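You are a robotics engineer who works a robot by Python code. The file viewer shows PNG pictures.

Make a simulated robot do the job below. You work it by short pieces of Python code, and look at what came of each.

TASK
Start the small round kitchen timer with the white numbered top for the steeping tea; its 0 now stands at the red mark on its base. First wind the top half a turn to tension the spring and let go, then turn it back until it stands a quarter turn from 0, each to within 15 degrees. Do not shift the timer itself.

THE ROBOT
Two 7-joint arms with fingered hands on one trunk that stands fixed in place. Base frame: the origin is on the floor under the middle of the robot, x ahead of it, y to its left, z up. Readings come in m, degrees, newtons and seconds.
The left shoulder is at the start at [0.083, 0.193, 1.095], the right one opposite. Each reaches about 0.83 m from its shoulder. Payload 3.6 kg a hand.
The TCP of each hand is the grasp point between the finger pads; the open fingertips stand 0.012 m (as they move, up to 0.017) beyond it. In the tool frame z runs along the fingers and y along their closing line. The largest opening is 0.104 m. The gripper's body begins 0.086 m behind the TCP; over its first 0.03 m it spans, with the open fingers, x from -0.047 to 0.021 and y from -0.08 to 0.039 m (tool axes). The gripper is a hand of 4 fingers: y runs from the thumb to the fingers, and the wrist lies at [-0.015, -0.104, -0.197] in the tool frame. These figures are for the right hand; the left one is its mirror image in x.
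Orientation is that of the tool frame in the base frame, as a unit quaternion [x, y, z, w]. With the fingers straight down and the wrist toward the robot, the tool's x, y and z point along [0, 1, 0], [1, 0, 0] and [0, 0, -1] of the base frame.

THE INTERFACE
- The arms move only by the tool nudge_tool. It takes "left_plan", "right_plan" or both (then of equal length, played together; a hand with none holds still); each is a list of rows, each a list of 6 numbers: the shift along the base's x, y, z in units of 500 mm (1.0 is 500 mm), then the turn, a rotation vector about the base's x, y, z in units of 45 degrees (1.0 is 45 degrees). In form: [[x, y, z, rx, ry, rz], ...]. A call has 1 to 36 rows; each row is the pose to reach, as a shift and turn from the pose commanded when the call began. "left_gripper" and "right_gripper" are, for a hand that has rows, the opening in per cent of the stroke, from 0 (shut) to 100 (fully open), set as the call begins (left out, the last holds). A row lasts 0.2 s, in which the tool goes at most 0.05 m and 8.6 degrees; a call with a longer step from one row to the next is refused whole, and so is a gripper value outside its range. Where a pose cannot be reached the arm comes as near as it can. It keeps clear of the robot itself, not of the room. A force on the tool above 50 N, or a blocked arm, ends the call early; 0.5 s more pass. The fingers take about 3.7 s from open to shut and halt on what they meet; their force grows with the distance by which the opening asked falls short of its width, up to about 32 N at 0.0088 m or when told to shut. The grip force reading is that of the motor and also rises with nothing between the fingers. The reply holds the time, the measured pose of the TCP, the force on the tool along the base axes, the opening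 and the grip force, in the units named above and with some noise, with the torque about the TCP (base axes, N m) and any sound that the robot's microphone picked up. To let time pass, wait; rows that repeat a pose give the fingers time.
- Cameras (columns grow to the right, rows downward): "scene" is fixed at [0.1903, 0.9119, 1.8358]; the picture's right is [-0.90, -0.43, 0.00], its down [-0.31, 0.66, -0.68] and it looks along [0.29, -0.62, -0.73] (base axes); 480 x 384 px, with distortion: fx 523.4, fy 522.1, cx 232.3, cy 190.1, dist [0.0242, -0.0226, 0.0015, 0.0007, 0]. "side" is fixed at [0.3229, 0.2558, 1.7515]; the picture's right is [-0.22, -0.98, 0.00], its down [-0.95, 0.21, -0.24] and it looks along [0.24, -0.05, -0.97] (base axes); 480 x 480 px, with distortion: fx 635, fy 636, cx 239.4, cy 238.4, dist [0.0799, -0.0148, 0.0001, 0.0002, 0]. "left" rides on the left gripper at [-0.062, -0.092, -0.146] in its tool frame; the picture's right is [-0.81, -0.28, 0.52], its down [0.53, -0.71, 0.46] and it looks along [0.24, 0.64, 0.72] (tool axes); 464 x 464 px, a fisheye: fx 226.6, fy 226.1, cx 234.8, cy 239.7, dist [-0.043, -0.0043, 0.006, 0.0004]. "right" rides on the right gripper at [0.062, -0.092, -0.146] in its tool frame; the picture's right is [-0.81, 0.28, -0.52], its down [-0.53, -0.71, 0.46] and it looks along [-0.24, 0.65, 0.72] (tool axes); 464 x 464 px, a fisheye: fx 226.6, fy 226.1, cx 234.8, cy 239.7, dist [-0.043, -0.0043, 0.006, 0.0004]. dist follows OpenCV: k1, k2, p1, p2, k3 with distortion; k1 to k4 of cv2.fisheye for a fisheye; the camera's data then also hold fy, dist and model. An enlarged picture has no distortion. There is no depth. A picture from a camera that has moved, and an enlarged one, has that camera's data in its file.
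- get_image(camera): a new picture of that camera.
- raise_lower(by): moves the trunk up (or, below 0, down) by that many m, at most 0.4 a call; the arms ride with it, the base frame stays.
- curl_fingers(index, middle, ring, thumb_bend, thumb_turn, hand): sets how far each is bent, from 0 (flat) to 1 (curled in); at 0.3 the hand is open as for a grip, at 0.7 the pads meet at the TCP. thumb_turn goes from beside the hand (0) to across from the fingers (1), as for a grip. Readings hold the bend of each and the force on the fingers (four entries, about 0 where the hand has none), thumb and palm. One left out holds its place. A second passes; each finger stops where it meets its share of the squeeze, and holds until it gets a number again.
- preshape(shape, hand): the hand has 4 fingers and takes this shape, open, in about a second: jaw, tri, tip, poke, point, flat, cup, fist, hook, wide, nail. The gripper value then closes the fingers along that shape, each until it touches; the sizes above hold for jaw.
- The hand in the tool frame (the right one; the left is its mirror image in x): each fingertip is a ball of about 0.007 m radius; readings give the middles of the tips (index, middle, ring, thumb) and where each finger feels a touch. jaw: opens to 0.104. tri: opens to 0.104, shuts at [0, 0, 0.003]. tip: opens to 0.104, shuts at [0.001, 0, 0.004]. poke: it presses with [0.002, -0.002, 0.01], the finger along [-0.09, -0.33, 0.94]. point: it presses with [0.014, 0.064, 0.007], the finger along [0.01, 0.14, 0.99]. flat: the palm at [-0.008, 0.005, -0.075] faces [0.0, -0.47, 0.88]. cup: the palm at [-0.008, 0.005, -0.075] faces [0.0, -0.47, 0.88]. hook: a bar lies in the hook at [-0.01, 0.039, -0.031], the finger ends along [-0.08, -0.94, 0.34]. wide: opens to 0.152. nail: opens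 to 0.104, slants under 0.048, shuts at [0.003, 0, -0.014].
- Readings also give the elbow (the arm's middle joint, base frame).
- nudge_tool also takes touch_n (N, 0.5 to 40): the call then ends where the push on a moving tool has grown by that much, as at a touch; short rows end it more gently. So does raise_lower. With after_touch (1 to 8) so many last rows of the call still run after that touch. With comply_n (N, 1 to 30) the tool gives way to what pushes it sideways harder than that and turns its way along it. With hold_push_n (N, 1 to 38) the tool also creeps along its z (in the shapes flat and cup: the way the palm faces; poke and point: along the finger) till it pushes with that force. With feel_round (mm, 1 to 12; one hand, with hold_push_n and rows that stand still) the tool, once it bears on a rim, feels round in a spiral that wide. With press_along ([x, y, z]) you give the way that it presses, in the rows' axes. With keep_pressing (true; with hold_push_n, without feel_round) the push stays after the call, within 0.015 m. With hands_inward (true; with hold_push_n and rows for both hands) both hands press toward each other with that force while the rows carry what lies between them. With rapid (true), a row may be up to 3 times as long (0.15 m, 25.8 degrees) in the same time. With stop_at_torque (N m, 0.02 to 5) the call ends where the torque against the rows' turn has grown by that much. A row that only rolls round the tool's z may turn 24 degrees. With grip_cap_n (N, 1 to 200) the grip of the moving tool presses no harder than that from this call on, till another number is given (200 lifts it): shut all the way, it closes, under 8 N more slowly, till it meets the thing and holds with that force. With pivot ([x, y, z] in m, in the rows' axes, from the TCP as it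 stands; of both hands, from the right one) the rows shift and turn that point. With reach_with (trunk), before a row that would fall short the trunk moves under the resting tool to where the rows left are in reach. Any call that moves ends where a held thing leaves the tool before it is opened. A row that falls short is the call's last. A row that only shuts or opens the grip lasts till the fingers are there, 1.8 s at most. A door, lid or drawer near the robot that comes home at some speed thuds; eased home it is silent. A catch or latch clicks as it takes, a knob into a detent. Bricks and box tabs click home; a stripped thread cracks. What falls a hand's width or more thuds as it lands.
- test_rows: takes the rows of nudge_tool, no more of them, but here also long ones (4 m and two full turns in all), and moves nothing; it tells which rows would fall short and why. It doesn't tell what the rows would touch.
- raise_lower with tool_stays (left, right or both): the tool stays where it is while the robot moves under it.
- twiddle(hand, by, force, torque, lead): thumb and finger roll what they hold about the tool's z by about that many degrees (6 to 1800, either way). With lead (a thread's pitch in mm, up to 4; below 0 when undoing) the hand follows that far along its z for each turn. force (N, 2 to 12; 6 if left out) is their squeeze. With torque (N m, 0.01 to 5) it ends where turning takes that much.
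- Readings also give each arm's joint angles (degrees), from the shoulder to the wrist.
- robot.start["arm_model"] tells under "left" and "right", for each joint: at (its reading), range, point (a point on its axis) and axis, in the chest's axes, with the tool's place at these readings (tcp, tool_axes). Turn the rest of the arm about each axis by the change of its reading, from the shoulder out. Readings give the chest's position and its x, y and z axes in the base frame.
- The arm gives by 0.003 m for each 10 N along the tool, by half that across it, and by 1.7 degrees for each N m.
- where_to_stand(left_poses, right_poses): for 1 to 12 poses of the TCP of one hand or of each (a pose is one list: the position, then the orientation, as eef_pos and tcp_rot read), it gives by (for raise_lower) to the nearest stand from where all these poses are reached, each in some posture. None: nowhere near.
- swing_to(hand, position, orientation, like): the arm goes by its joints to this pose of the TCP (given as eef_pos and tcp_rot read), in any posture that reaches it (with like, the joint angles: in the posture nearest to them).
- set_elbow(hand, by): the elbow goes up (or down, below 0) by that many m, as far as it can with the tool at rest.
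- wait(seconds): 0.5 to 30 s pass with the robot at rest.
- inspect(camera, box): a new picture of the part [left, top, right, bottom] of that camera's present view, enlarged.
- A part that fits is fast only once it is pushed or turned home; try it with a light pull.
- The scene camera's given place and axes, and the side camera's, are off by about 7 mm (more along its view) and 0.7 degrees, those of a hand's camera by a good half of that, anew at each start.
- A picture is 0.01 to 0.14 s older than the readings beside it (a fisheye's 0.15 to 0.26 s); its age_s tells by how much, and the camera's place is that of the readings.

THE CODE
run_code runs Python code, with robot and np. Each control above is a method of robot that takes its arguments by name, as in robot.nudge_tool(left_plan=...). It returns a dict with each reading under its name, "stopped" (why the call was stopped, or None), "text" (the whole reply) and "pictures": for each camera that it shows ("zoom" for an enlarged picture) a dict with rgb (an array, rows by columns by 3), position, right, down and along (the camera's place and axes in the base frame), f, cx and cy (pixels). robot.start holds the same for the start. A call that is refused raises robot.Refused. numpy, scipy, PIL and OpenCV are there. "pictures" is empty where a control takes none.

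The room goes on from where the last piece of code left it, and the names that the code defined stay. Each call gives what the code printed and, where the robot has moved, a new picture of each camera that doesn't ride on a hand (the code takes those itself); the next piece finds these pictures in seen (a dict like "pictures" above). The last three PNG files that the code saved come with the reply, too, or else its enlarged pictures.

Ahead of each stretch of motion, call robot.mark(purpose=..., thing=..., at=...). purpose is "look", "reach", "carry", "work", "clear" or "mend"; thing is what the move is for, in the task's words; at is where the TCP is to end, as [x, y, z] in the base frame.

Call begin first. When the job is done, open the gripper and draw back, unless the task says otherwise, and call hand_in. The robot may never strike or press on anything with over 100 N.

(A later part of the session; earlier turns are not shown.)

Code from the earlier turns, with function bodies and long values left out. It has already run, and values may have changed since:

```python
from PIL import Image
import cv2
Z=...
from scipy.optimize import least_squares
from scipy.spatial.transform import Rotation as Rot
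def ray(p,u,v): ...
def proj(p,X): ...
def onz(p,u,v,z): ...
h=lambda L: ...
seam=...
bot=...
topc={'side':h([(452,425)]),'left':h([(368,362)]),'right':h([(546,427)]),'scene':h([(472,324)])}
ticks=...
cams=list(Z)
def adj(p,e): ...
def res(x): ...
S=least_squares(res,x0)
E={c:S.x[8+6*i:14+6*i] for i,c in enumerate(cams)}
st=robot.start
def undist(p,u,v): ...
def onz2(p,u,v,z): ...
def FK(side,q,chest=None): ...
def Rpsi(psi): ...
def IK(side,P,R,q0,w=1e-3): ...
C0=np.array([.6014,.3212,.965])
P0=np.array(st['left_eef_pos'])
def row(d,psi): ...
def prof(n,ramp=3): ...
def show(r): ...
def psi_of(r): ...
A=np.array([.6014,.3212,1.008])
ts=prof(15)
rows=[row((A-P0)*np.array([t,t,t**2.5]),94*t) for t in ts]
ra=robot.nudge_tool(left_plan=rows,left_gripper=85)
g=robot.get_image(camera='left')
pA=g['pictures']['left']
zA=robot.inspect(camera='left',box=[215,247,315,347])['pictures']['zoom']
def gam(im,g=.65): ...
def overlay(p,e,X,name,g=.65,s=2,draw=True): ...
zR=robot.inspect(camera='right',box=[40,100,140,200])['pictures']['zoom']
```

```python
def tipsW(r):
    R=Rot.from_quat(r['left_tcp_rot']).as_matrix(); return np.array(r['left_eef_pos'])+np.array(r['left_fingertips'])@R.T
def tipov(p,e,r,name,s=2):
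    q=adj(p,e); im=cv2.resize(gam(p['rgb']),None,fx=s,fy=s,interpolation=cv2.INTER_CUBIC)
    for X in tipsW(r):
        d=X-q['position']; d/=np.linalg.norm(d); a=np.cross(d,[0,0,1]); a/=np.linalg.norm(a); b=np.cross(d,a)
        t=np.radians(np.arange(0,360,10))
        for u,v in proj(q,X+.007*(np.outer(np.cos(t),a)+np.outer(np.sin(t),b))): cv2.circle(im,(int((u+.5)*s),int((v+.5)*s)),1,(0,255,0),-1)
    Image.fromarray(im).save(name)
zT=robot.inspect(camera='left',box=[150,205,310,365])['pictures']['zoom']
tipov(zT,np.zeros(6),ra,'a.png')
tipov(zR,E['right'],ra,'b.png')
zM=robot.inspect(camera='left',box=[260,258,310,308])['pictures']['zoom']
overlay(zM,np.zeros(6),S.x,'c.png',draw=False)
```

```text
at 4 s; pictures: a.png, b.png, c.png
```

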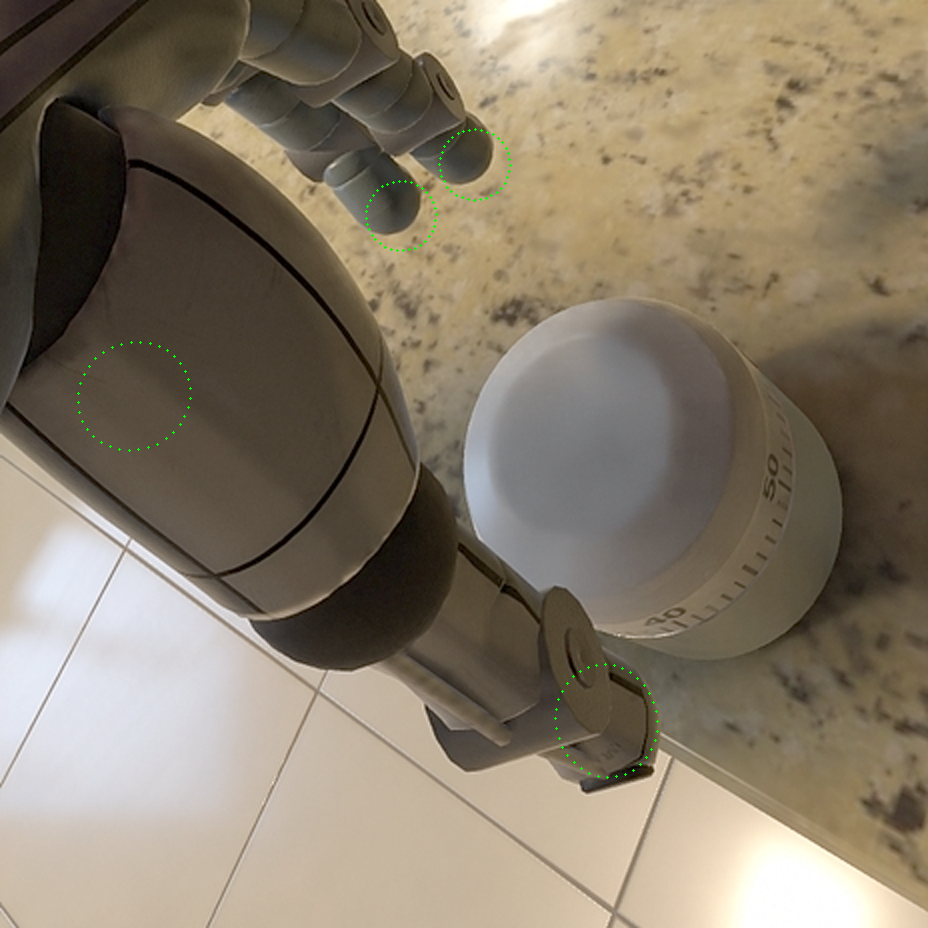

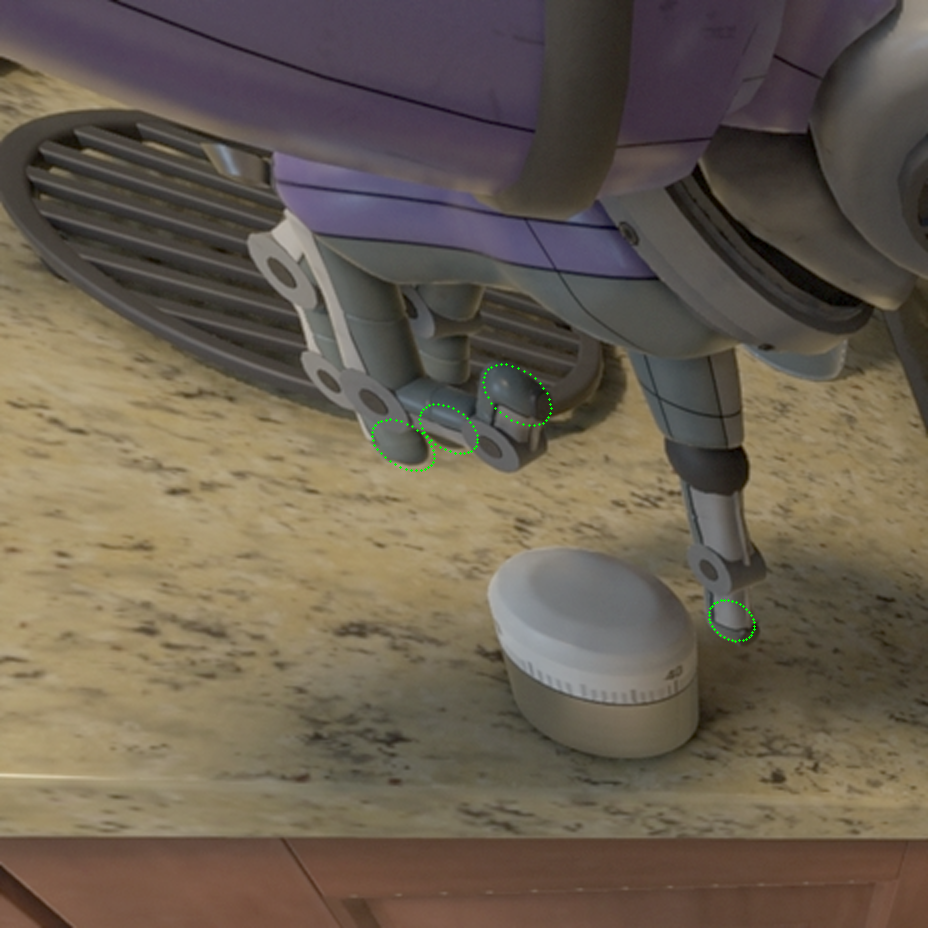

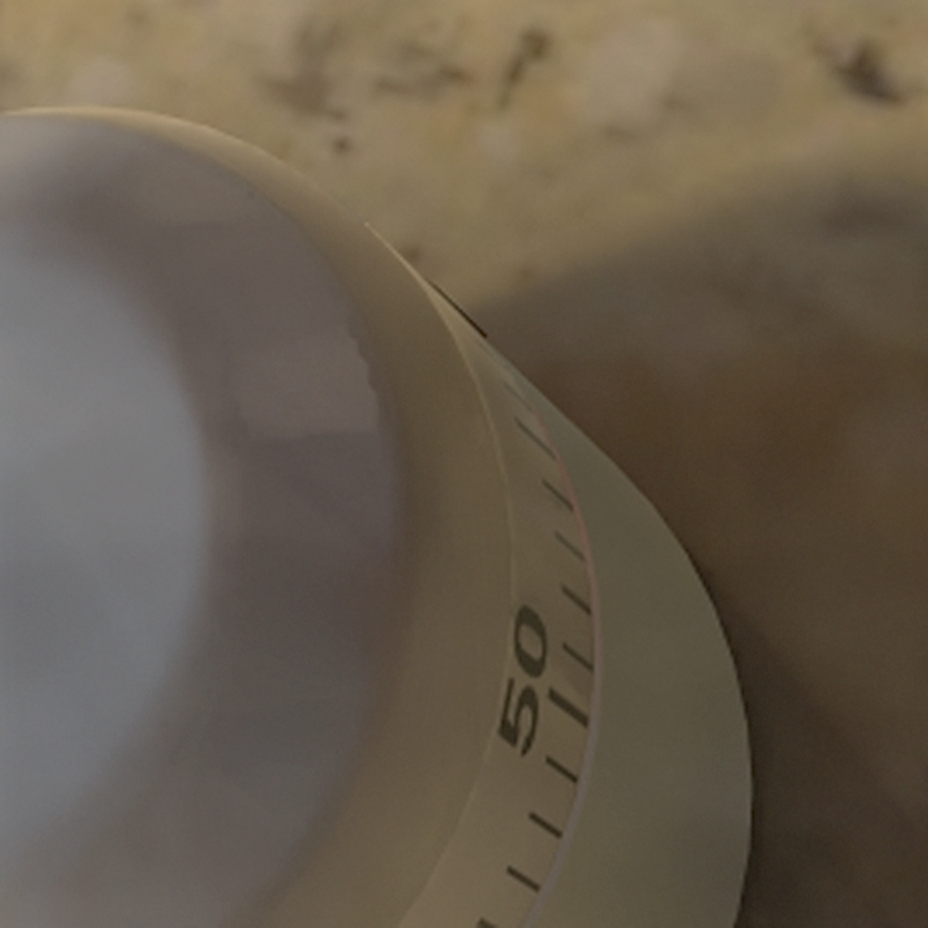

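```python
def adjc(p,e):   # mount error in camera axes
    M=np.stack([p['right'],p['down'],p['along']],1); return adj(p,np.r_[M@e[:3],M@e[3:]])
V=[dict(c=c,p=Z[c],seam=seam[c],bot=bot[c],top=topc[c],ticks=ticks[c],tips=[]) for c in cams]
V.append(dict(c='left',p=zA,seam=h([(440,686),(505,668),(555,641),(597,604),(635,557),(657,500),(672,436),(673,380),(663,325)]),
  bot=h([(480,716),(540,721),(610,704),(680,657),(730,585),(754,490),(745,410)]),top=h([(328,368)]),ticks={40:(484,675),45:(614,580),50:(669,437)},tips=[]))
T=tipsW(ra)
V.append(dict(c='left',p=zT,seam=[],bot=[],top=[],ticks={},tips=[(T[0],(461,152)),(T[1],(387,202))]))
V.append(dict(c='right',p=zR,seam=[],bot=[],top=[],ticks={},tips=[(T[1],(400,441)),(T[3],(731,622))]))
def res2(x):
    cx,cy,z0,zs,zt,R,Rb,a0=x[:8]; o=[]
    for i,c in enumerate(cams):
        e=x[8+6*i:14+6*i]; s=1 if c in('side','scene') else .55
        o+=list(e[:3]/(np.array([.004,.004,.007])*s))+list(e[3:]/(np.radians(.45)*s))
    for v_ in V:
        i=cams.index(v_['c']); p=adjc(v_['p'],x[8+6*i:14+6*i])
        for u,v in v_['seam']: o.append((np.linalg.norm(onz(p,u,v,zs)[:2]-[cx,cy])-R)/.0004)
        for u,v in v_['bot']: o.append((np.linalg.norm(onz(p,u,v,z0)[:2]-[cx,cy])-Rb)/.0004)
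        for u,v in v_['top']: o+=list((onz(p,u,v,zt)[:2]-[cx,cy])/.001)
        for n,uv in v_['ticks'].items():
            a=a0+np.radians(6*n)
            o+=list((onz(p,*h(uv),zs+.0004)[:2]-[cx+R*np.cos(a),cy+R*np.sin(a)])/.0007)
        for X,uv in v_['tips']:
            d=ray(p,*h(uv)); o+=list(np.cross(d,X-p['position'])/.001)
    return np.array(o)
S2=least_squares(res2,np.r_[S.x[:8],np.zeros(24)]); print(S2.x[:8],np.degrees(S2.x[7]),S2.cost); print(S2.x[8:].reshape(4,6))
print(np.sqrt(np.diag(np.linalg.inv(S2.jac.T@S2.jac)))[:8])
EC={c:S2.x[8+6*i:14+6*i] for i,c in enumerate(cams)}
# profile of the top from the silhouette
q=adjc(zA,EC['left'])
for z in np.arange(.954,.980,.002):
    print(round(z,3),[round(np.linalg.norm(onz(q,*h(uv),z)[:2]-S2.x[:2]),4) for uv in [(575,330),(540,490),(470,575),(131,400),(200,213),(330,133),(500,150),(628,390),(598,500)]])
```

```text
[0.603  0.3229 0.916  0.9494 0.9741 0.0317 0.0309 0.4955] 28.388432683428654 29.28959831275104
[[ 0.0027  0.0031  0.006  -0.0024  0.0039 -0.002 ]
 [-0.0025  0.0004 -0.0031 -0.0108 -0.0005 -0.0013]
 [ 0.0023  0.0024  0.004  -0.0008 -0.003  -0.0069]
 [ 0.0012 -0.0014 -0.0036  0.0013  0.0016 -0.001 ]]
[0.0005 0.0006 0.0008 0.0008 0.0009 0.0002 0.0002 0.0062]
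0.954 [np.float64(0.0227), np.float64(0.0206), np.float64(0.0223), np.float64(0.0396), np.float64(0.0417), np.float64(0.0385), np.float64(0.0331), np.float64(0.0278), np.float64(0.0271)]
0.956 [np.float64(0.0232), np.float64(0.0216), np.float64(0.023), np.float64(0.0382), np.float64(0.0402), np.float64(0.0372), np.float64(0.0326), np.float64(0.0285), np.float64(0.028)]
0.958 [np.float64(0.0238), np.float64(0.0225), np.float64(0.0237), np.float64(0.0368), np.float64(0.0387), np.float64(0.036), np.float64(0.0321), np.float64(0.0292), np.float64(0.0288)]
0.96 [np.float64(0.0244), np.float64(0.0234), np.float64(0.0245), np.float64(0.0355), np.float64(0.0371), np.float64(0.0347), np.float64(0.0316), np.float64(0.0299), np.float64(0.0297)]
0.962 [np.float64(0.025), np.float64(0.0243), np.float64(0.0253), np.float64(0.0341), np.float64(0.0356), np.float64(0.0335), np.float64(0.0312), np.float64(0.0306), np.float64(0.0305)]
0.964 [np.float64(0.0256), np.float64(0.0253), np.float64(0.026), np.float64(0.0327), np.float64(0.034), np.float64(0.0323), np.float64(0.0309), np.float64(0.0314), np.float64(0.0314)]
0.966 [np.float64(0.0262), np.float64(0.0262), np.float64(0.0268), np.float64(0.0314), np.float64(0.0325), np.float64(0.0312), np.float64(0.0306), np.float64(0.0321), np.float64(0.0323)]
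0.968 [np.float64(0.0269), np.float64(0.0271), np.float64(0.0276), np.float64(0.0301), np.float64(0.0309), np.float64(0.03), np.float64(0.0303), np.float64(0.0329), np.float64(0.0331)]
0.97 [np.float64(0.0276), np.float64(0.028), np.float64(0.0284), np.float64(0.0288), np.float64(0.0294), np.float64(0.0289), np.float64(0.0301), np.float64(0.0336), np.float64(0.034)]
0.972 [np.float64(0.0283), np.float64(0.0289), np.float64(0.0292), np.float64(0.0275), np.float64(0.0279), np.float64(0.0278), np.float64(0.0299), np.float64(0.0344), np.float64(0.0348)]
0.974 [np.float64(0.029), np.float64(0.0299), np.float64(0.0301), np.float64(0.0262), np.float64(0.0263), np.float64(0.0268), np.float64(0.0298), np.float64(0.0352), np.float64(0.0357)]
0.976 [np.float64(0.0298), np.float64(0.0308), np.float64(0.0309), np.float64(0.025), np.float64(0.0248), np.float64(0.0258), np.float64(0.0298), np.float64(0.0359), np.float64(0.0365)]
0.978 [np.float64(0.0305), np.float64(0.0317), np.float64(0.0317), np.float64(0.0238), np.float64(0.0233), np.float64(0.0248), np.float64(0.0297), np.float64(0.0367), np.float64(0.0374)]
0.98 [np.float64(0.0313), np.float64(0.0326), np.float64(0.0326), np.float64(0.0226), np.float64(0.0218), np.float64(0.0239), np.float64(0.0298), np.float64(0.0375), np.float64(0.0382)]
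at 4 s; pictures: none, as the robot has not moved
```

```python
G=np.array([.603,.3225,.963])
robot.mark(purpose="reach",thing="kitchen timer's white top",at=list(G))
rb=robot.nudge_tool(left_plan=[row((G-A)*t,0) for t in prof(5,2)],left_gripper=70); 
print(rb['left_eef_pos'],rb['left_force'],rb['left_finger forces'],rb['stopped'])
assert rb['stopped'] is None and max(rb['left_finger forces'])<1
rc=robot.nudge_tool(left_plan=[[0]*6],left_gripper=0,grip_cap_n=18); show(rc); print(psi_of(rc)); print(tipsW(rc))
zB=robot.inspect(camera='left',box=[165,215,305,355])['pictures']['zoom']
def ov(p,c,name,**k): overlay(adjc(p,EC[c]),np.zeros(6),S2.x,name,**k)
ov(zB,'left','a.png')
zR2=robot.inspect(camera="right", box=[53,132,113,192])['pictures']['zoom']; ov(zR2,'right','b.png')
zS2=robot.inspect(camera="scene", box=[145,190,209,254])['pictures']['zoom']; ov(zS2,'scene','c.png')
```

```text
[0.6031, 0.3241, 0.9617] [-0.9, -0.2, 0.3] [0.0, 0.0, 0.1, 0.0, 0.0, 0.0] None
time_s: 7.5
left_eef_pos: [0.603, 0.3241, 0.9615]
left_tcp_rot: [-0.035, 0.999, -0.002, -0.001]
left_force: [0.0, 0.4, 0.2]
left_mean force: [-0.08, 0.08, 0.08]
left_moment: [0.02, 0.02, 0.01]
left_gripper_width: 0.0528
left_grip_force: 17.8
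left_shape: tri
left_bend: [0.5, 0.5, 0.98, 0.5, 1.0]
left_finger forces: [8.3, 9.3, 0.1, 0.0, 17.6, 0.1]
left_fingertips: [[-0.0089, 0.0338, 0.0044], [0.0086, 0.034, 0.0031], [0.0247, -0.0068, -0.0597], [-0.0006, -0.0361, 0.0028]]
left_touch: [[-0.0076, 0.0278, 0.0041], [0.008, 0.0285, 0.0038], -, [-0.0008, -0.0319, 0.0026]]
left_joint angles: [-33.5, 145.8, 60.6, 72.9, 83.4, -103.4, 124.5]
left_elbow: [0.339, 0.3468, 1.1915]
left joints allow a turn about the tool's z of: [190.0, -10.0]
chest position: [0.0651, -0.0003, 1.1062]
94.01331870420903
[[0.6095 0.3584 0.9569]
 [0.592  0.3574 0.9583]
 [0.5789 0.3158 1.0213]
 [0.6061 0.2881 0.9588]]
at 8 s; pictures: scene, side, a.png, b.png, c.png
```

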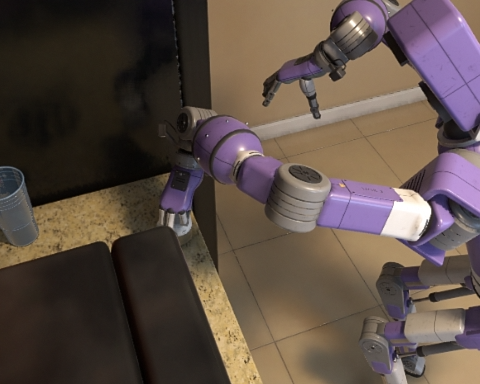

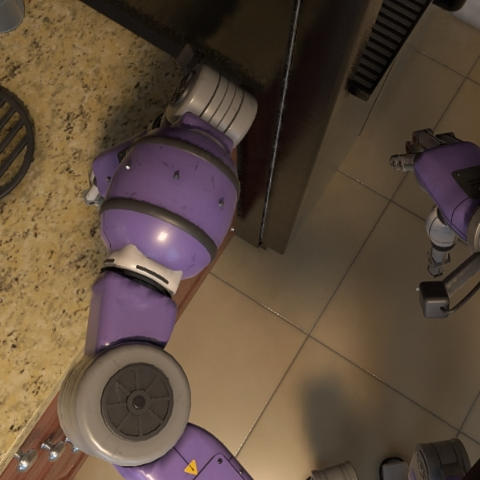

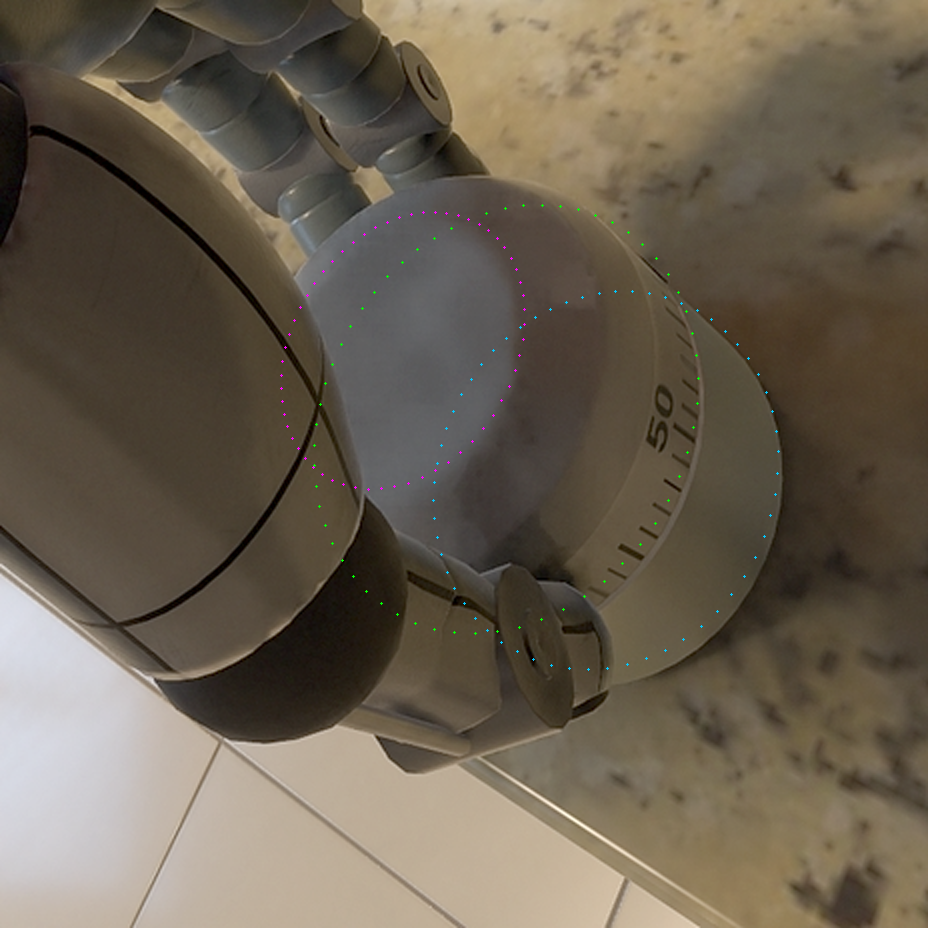

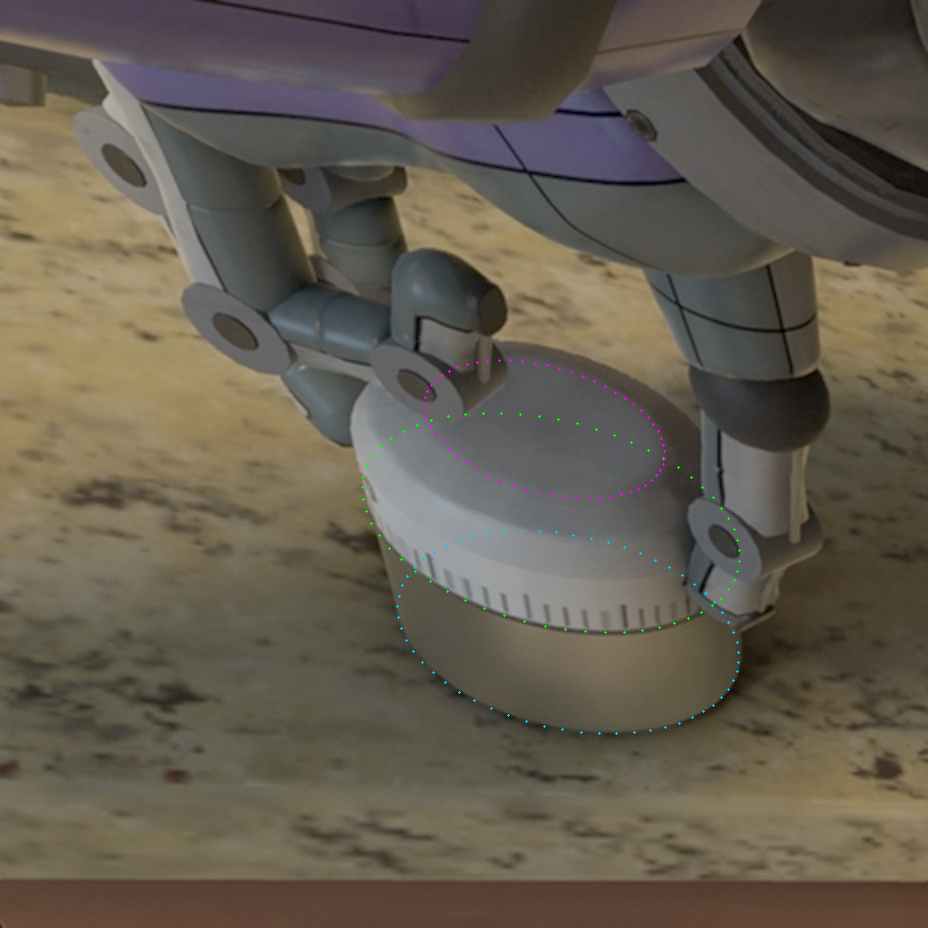

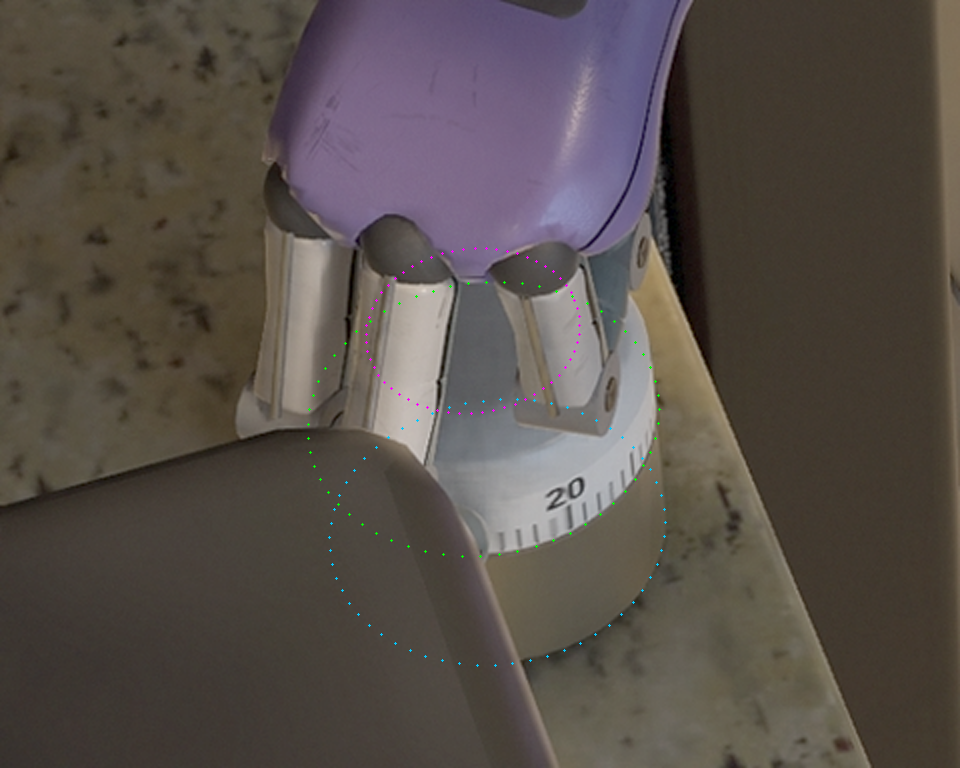

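```python
robot.mark(purpose="work",thing="kitchen timer's white top",at=[.603,.3225,.961])
def piv(r,off=(0,-.0014,0)): 
    v=Rot.from_quat(r['left_tcp_rot']).as_matrix()@np.array(off); return [float(v[0]),float(v[1]),0.]
rows=[[0]*6]*2+[row([0,0,0],-30*t) for t in prof(7,2)]
rd=robot.nudge_tool(left_plan=rows,hold_push_n=7,pivot=piv(rc)); show(rd); print(psi_of(rd)); print(tipsW(rd))
def look():
    a=robot.inspect(camera='left',box=[165,215,305,355])['pictures']['zoom']; ov(a,'left','a.png')
    b=robot.inspect(camera="right", box=[53,132,113,192])['pictures']['zoom']; ov(b,'right','b.png')
    c=robot.inspect(camera="scene", box=[145,190,209,254])['pictures']['zoom']; ov(c,'scene','c.png')
    return a,b,c
L1=look()
```

```text
time_s: 9.8
left_eef_pos: [0.6042, 0.3232, 0.9615]
left_tcp_rot: [0.223, 0.975, 0.002, 0.001]
left_force: [-1.0, 1.7, 6.0]
left_moment: [-0.07, 0.0, 0.02]
left_gripper_width: 0.0521
left_grip_force: 18.1
left_shape: tri
left_bend: [0.5, 0.51, 1.0, 0.51, 1.0]
left_finger forces: [8.8, 9.7, 0.0, 0.1, 17.7, 0.0]
left_fingertips: [[-0.0089, 0.0338, 0.0044], [0.0086, 0.034, 0.0031], [0.026, -0.0046, -0.0647], [-0.0003, -0.0366, 0.0029]]
left_touch: [[-0.0078, 0.0289, 0.0038], [0.0074, 0.0288, 0.0044], -, [-0.0008, -0.0321, 0.0031]]
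left_joint angles: [-28.7, 136.3, 58.9, 89.2, 74.4, -89.5, 105.8]
left_elbow: [0.3029, 0.3905, 1.1983]
left joints allow a turn about the tool's z of: [160.0, -40.0]
chest position: [0.0648, -0.0003, 1.1058]
64.23417268610153
[[0.6269 0.3498 0.9573]
 [0.6112 0.3576 0.9585]
 [0.5786 0.3301 1.0262]
 [0.5886 0.2901 0.9584]]
at 10 s; pictures: scene, side, a.png, b.png, c.png
```

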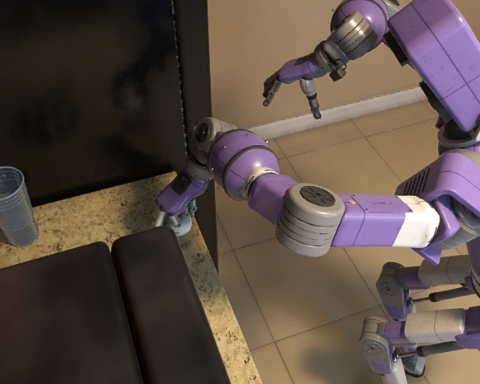

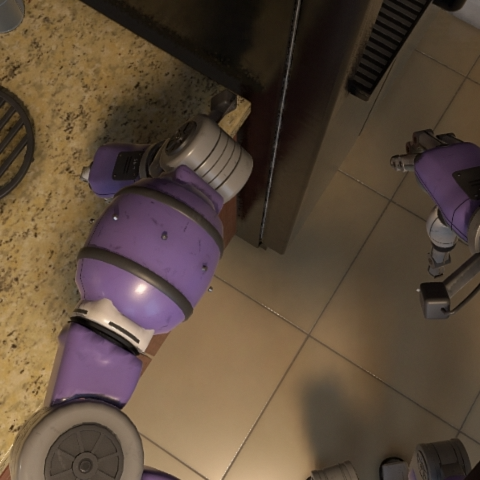

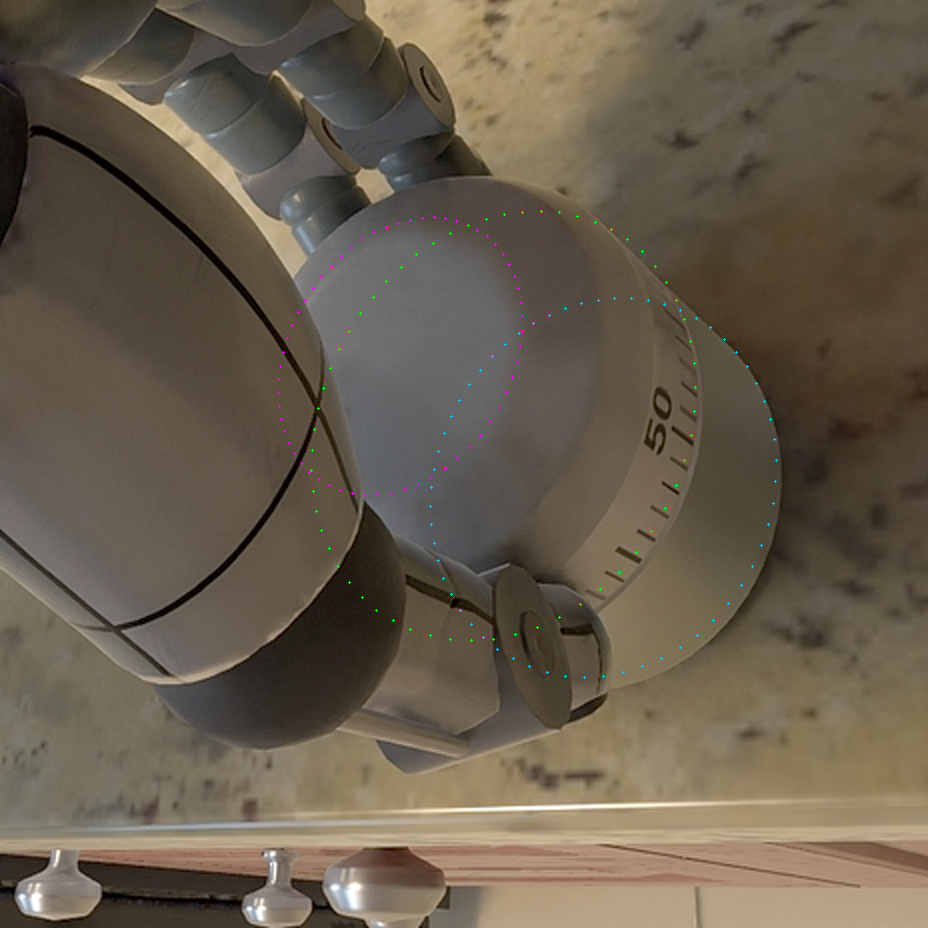

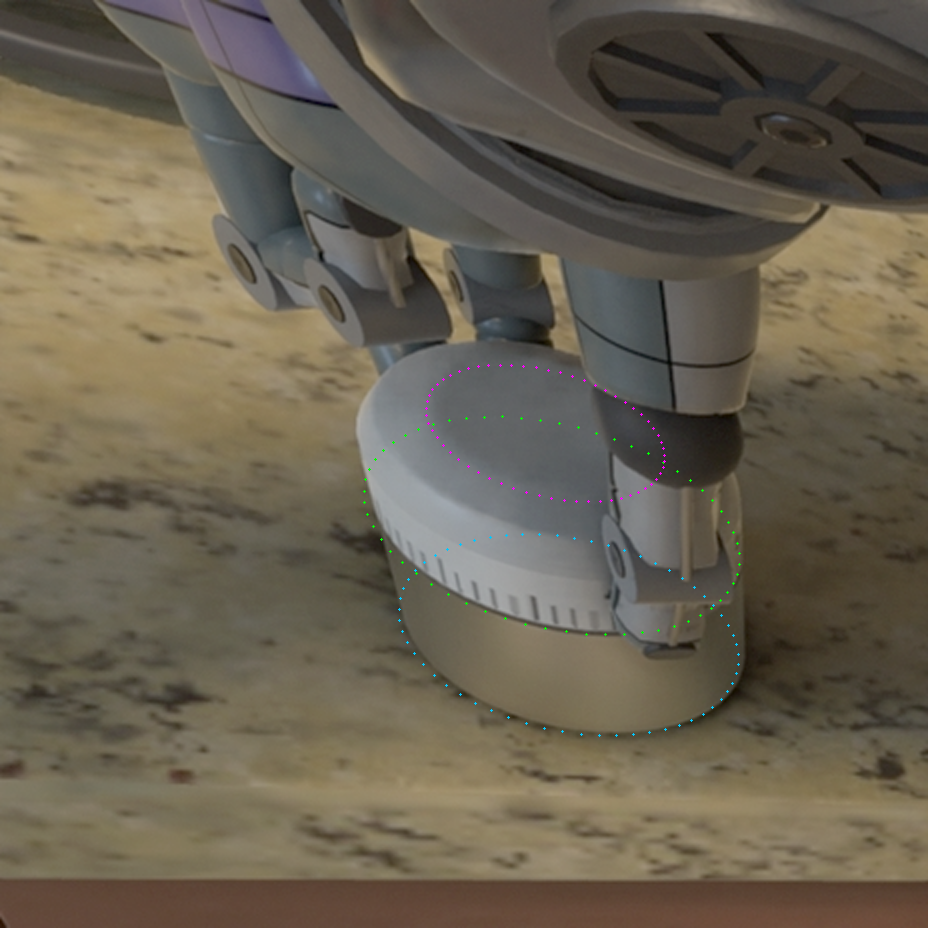

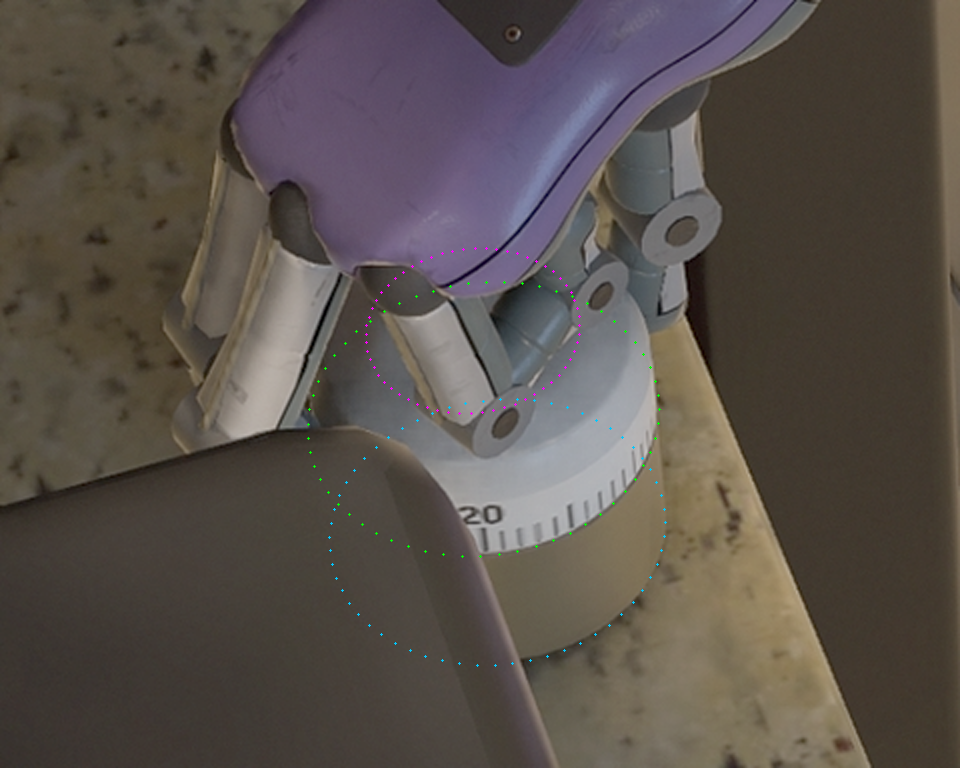

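```python
robot.mark(purpose="work",thing="kitchen timer's white top",at=[.603,.321,.961])
rows=[row([0,0,0],-150*t) for t in prof(24,3)]
re_=robot.nudge_tool(left_plan=rows,hold_push_n=7,pivot=piv(rd)); show(re_); print(psi_of(re_)); print(tipsW(re_))
L2=look()
```

```text
time_s: 15.1
left_eef_pos: [0.6023, 0.3185, 0.9612]
left_tcp_rot: [0.999, 0.036, 0.003, 0.003]
left_force: [1.6, -0.7, 7.4]
left_moment: [0.05, -0.03, 0.02]
left_gripper_width: 0.0513
left_grip_force: 18.3
left_shape: tri
left_bend: [0.5, 0.51, 1.0, 0.52, 1.0]
left_finger forces: [8.4, 10.8, 0.0, 0.1, 18.0, 0.0]
left_fingertips: [[-0.0089, 0.0338, 0.0044], [0.0086, 0.034, 0.0031], [0.026, -0.0046, -0.0647], [0.0007, -0.0364, 0.0029]]
left_touch: [[-0.0071, 0.0286, 0.0041], [0.008, 0.0277, 0.0037], -, [0.0008, -0.0318, 0.0037]]
left_joint angles: [-45.6, 136.1, 77.7, 42.9, 136.1, -90.7, -86.4]
left_elbow: [0.3241, 0.3862, 1.1386]
left joints allow a turn about the tool's z of: [10.0, -190.0]
chest position: [0.0651, -0.0004, 1.1057]
-85.87338991702829
[[0.5959 0.2841 0.957 ]
 [0.6133 0.2852 0.9584]
 [0.6275 0.3253 1.026 ]
 [0.6004 0.3548 0.9581]]
at 15 s; pictures: scene, side, a.png, b.png, c.png
```

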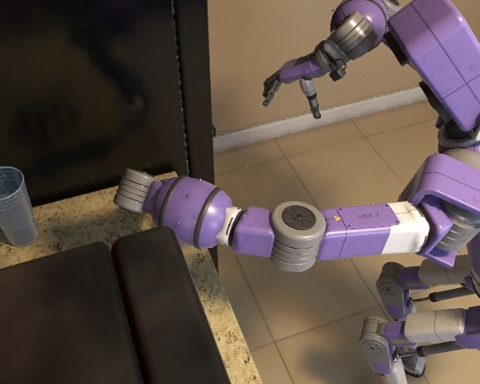

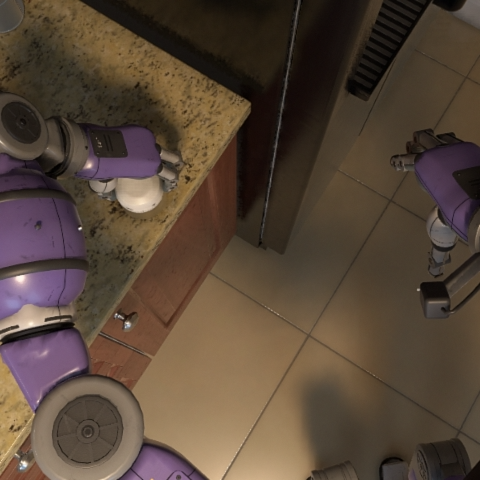

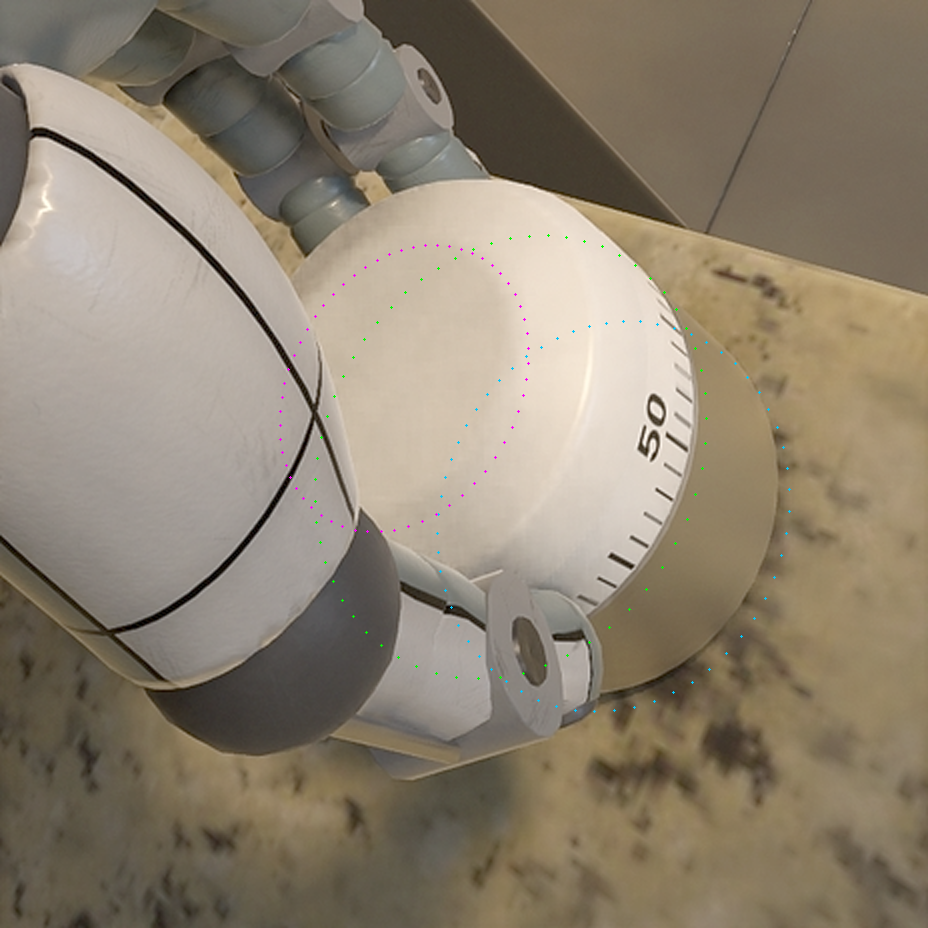

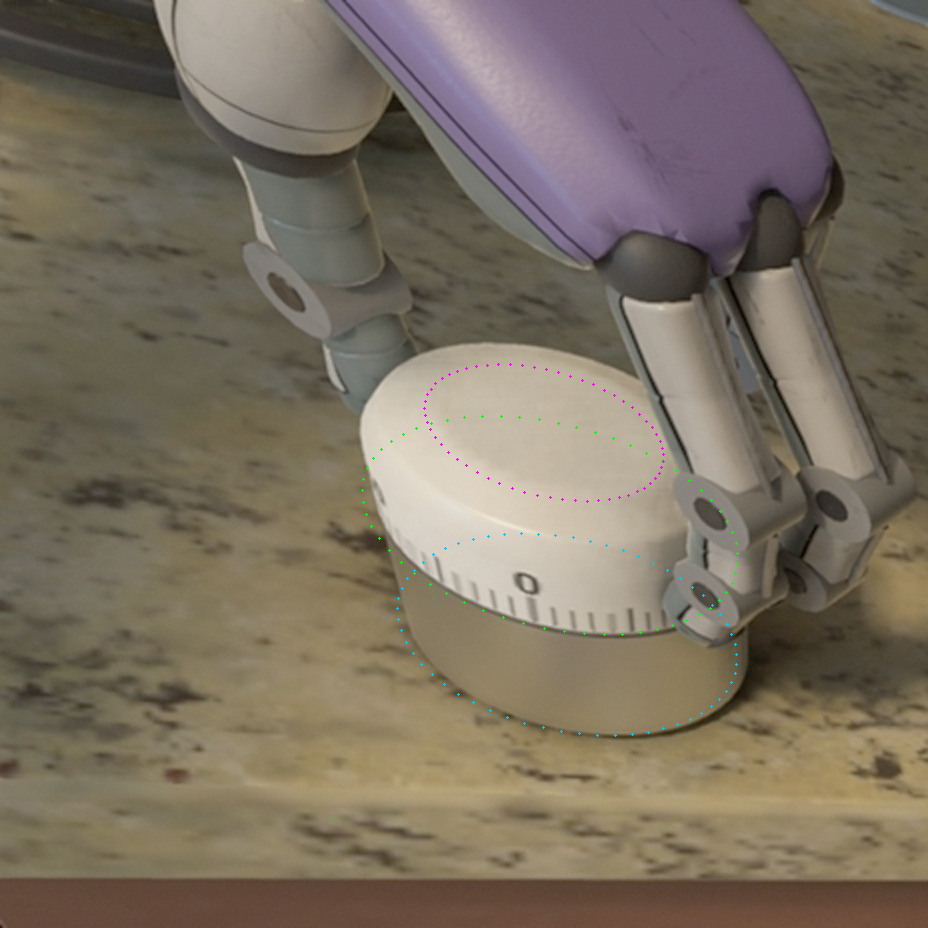

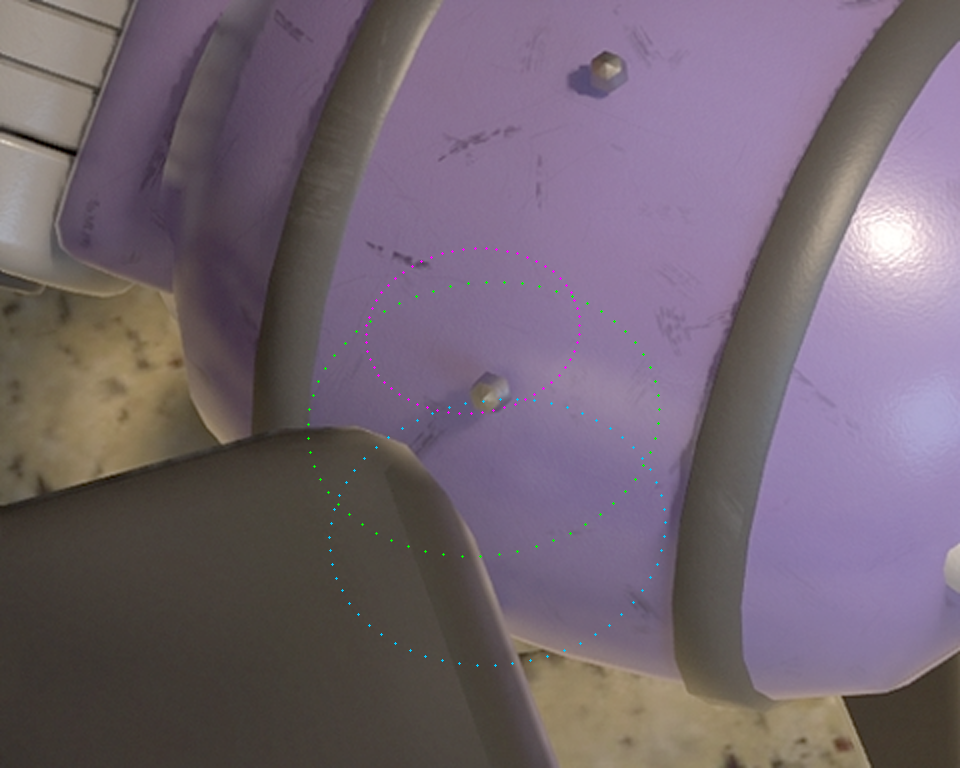

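```python
def avg(n=25):
    rs=[robot.inspect(camera='side',box=[98,148,178,228]) for _ in range(n)]
    if 'left_moment' not in rs[0]: return rs[0]['text']
    M=np.array([r['left_moment'] for r in rs]); F=np.array([r['left_force'] for r in rs])
    return M.mean(0),M.std(0),F.mean(0),rs[-1]['time_s']
print(avg(8))
robot.mark(purpose="clear",thing="kitchen timer's white top",at=[.6025,.319,.962])
rf=robot.nudge_tool(left_plan=[row([.0002,.0003,.0015],0),row([.0004,.0007,.0025],0),row([.0005,.001,.003],0)],left_gripper=80); show(rf); print(psi_of(rf)); print(tipsW(rf))
print(avg(8))
a=robot.inspect(camera='left',box=[165,215,305,355])['pictures']['zoom']; ov(a,'left','a.png')
b=robot.inspect(camera="right", box=[53,132,113,192])['pictures']['zoom']; ov(b,'right','b.png')
c=robot.inspect(camera="side", box=[98,148,178,228])['pictures']['zoom']; ov(c,'side','c.png')
L3=(a,b,c)
```

```text
6.02 times; it has an f, cx and cy of its own
time_s: 16.3
left_eef_pos: [0.6035, 0.3197, 0.9614]
left_tcp_rot: [0.999, 0.036, 0.001, 0.002]
left_force: [0.8, -0.4, -0.4]
left_moment: [0.02, -0.01, -0.03]
left_gripper_width: 0.0826
left_grip_force: 0.0
left_shape: tri
left_bend: [0.38, 0.38, 0.97, 0.38, 0.99]
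left_finger forces: [0.0, 0.0, 0.1, 0.1, 0.0, 0.0]
left_fingertips: [[-0.0087, 0.0491, 0.0051], [0.0096, 0.0489, 0.0036], [0.0255, -0.0065, -0.0584], [0.0, -0.0498, 0.0026]]
left_joint angles: [-45.7, 136.5, 77.6, 42.0, 136.0, -91.2, -86.7]
left_elbow: [0.3253, 0.3837, 1.1364]
left joints allow a turn about the tool's z of: [10.0, -190.0]
chest position: [0.066, 0.0001, 1.1066]
-85.87257691235075
[[0.5984 0.2701 0.9565]
 [0.6166 0.2716 0.958 ]
 [0.6283 0.3282 1.0198]
 [0.5999 0.3694 0.9586]]
6.02 times; it has an f, cx and cy of its own
at 16 s; pictures: scene, side, a.png, b.png, c.png
```

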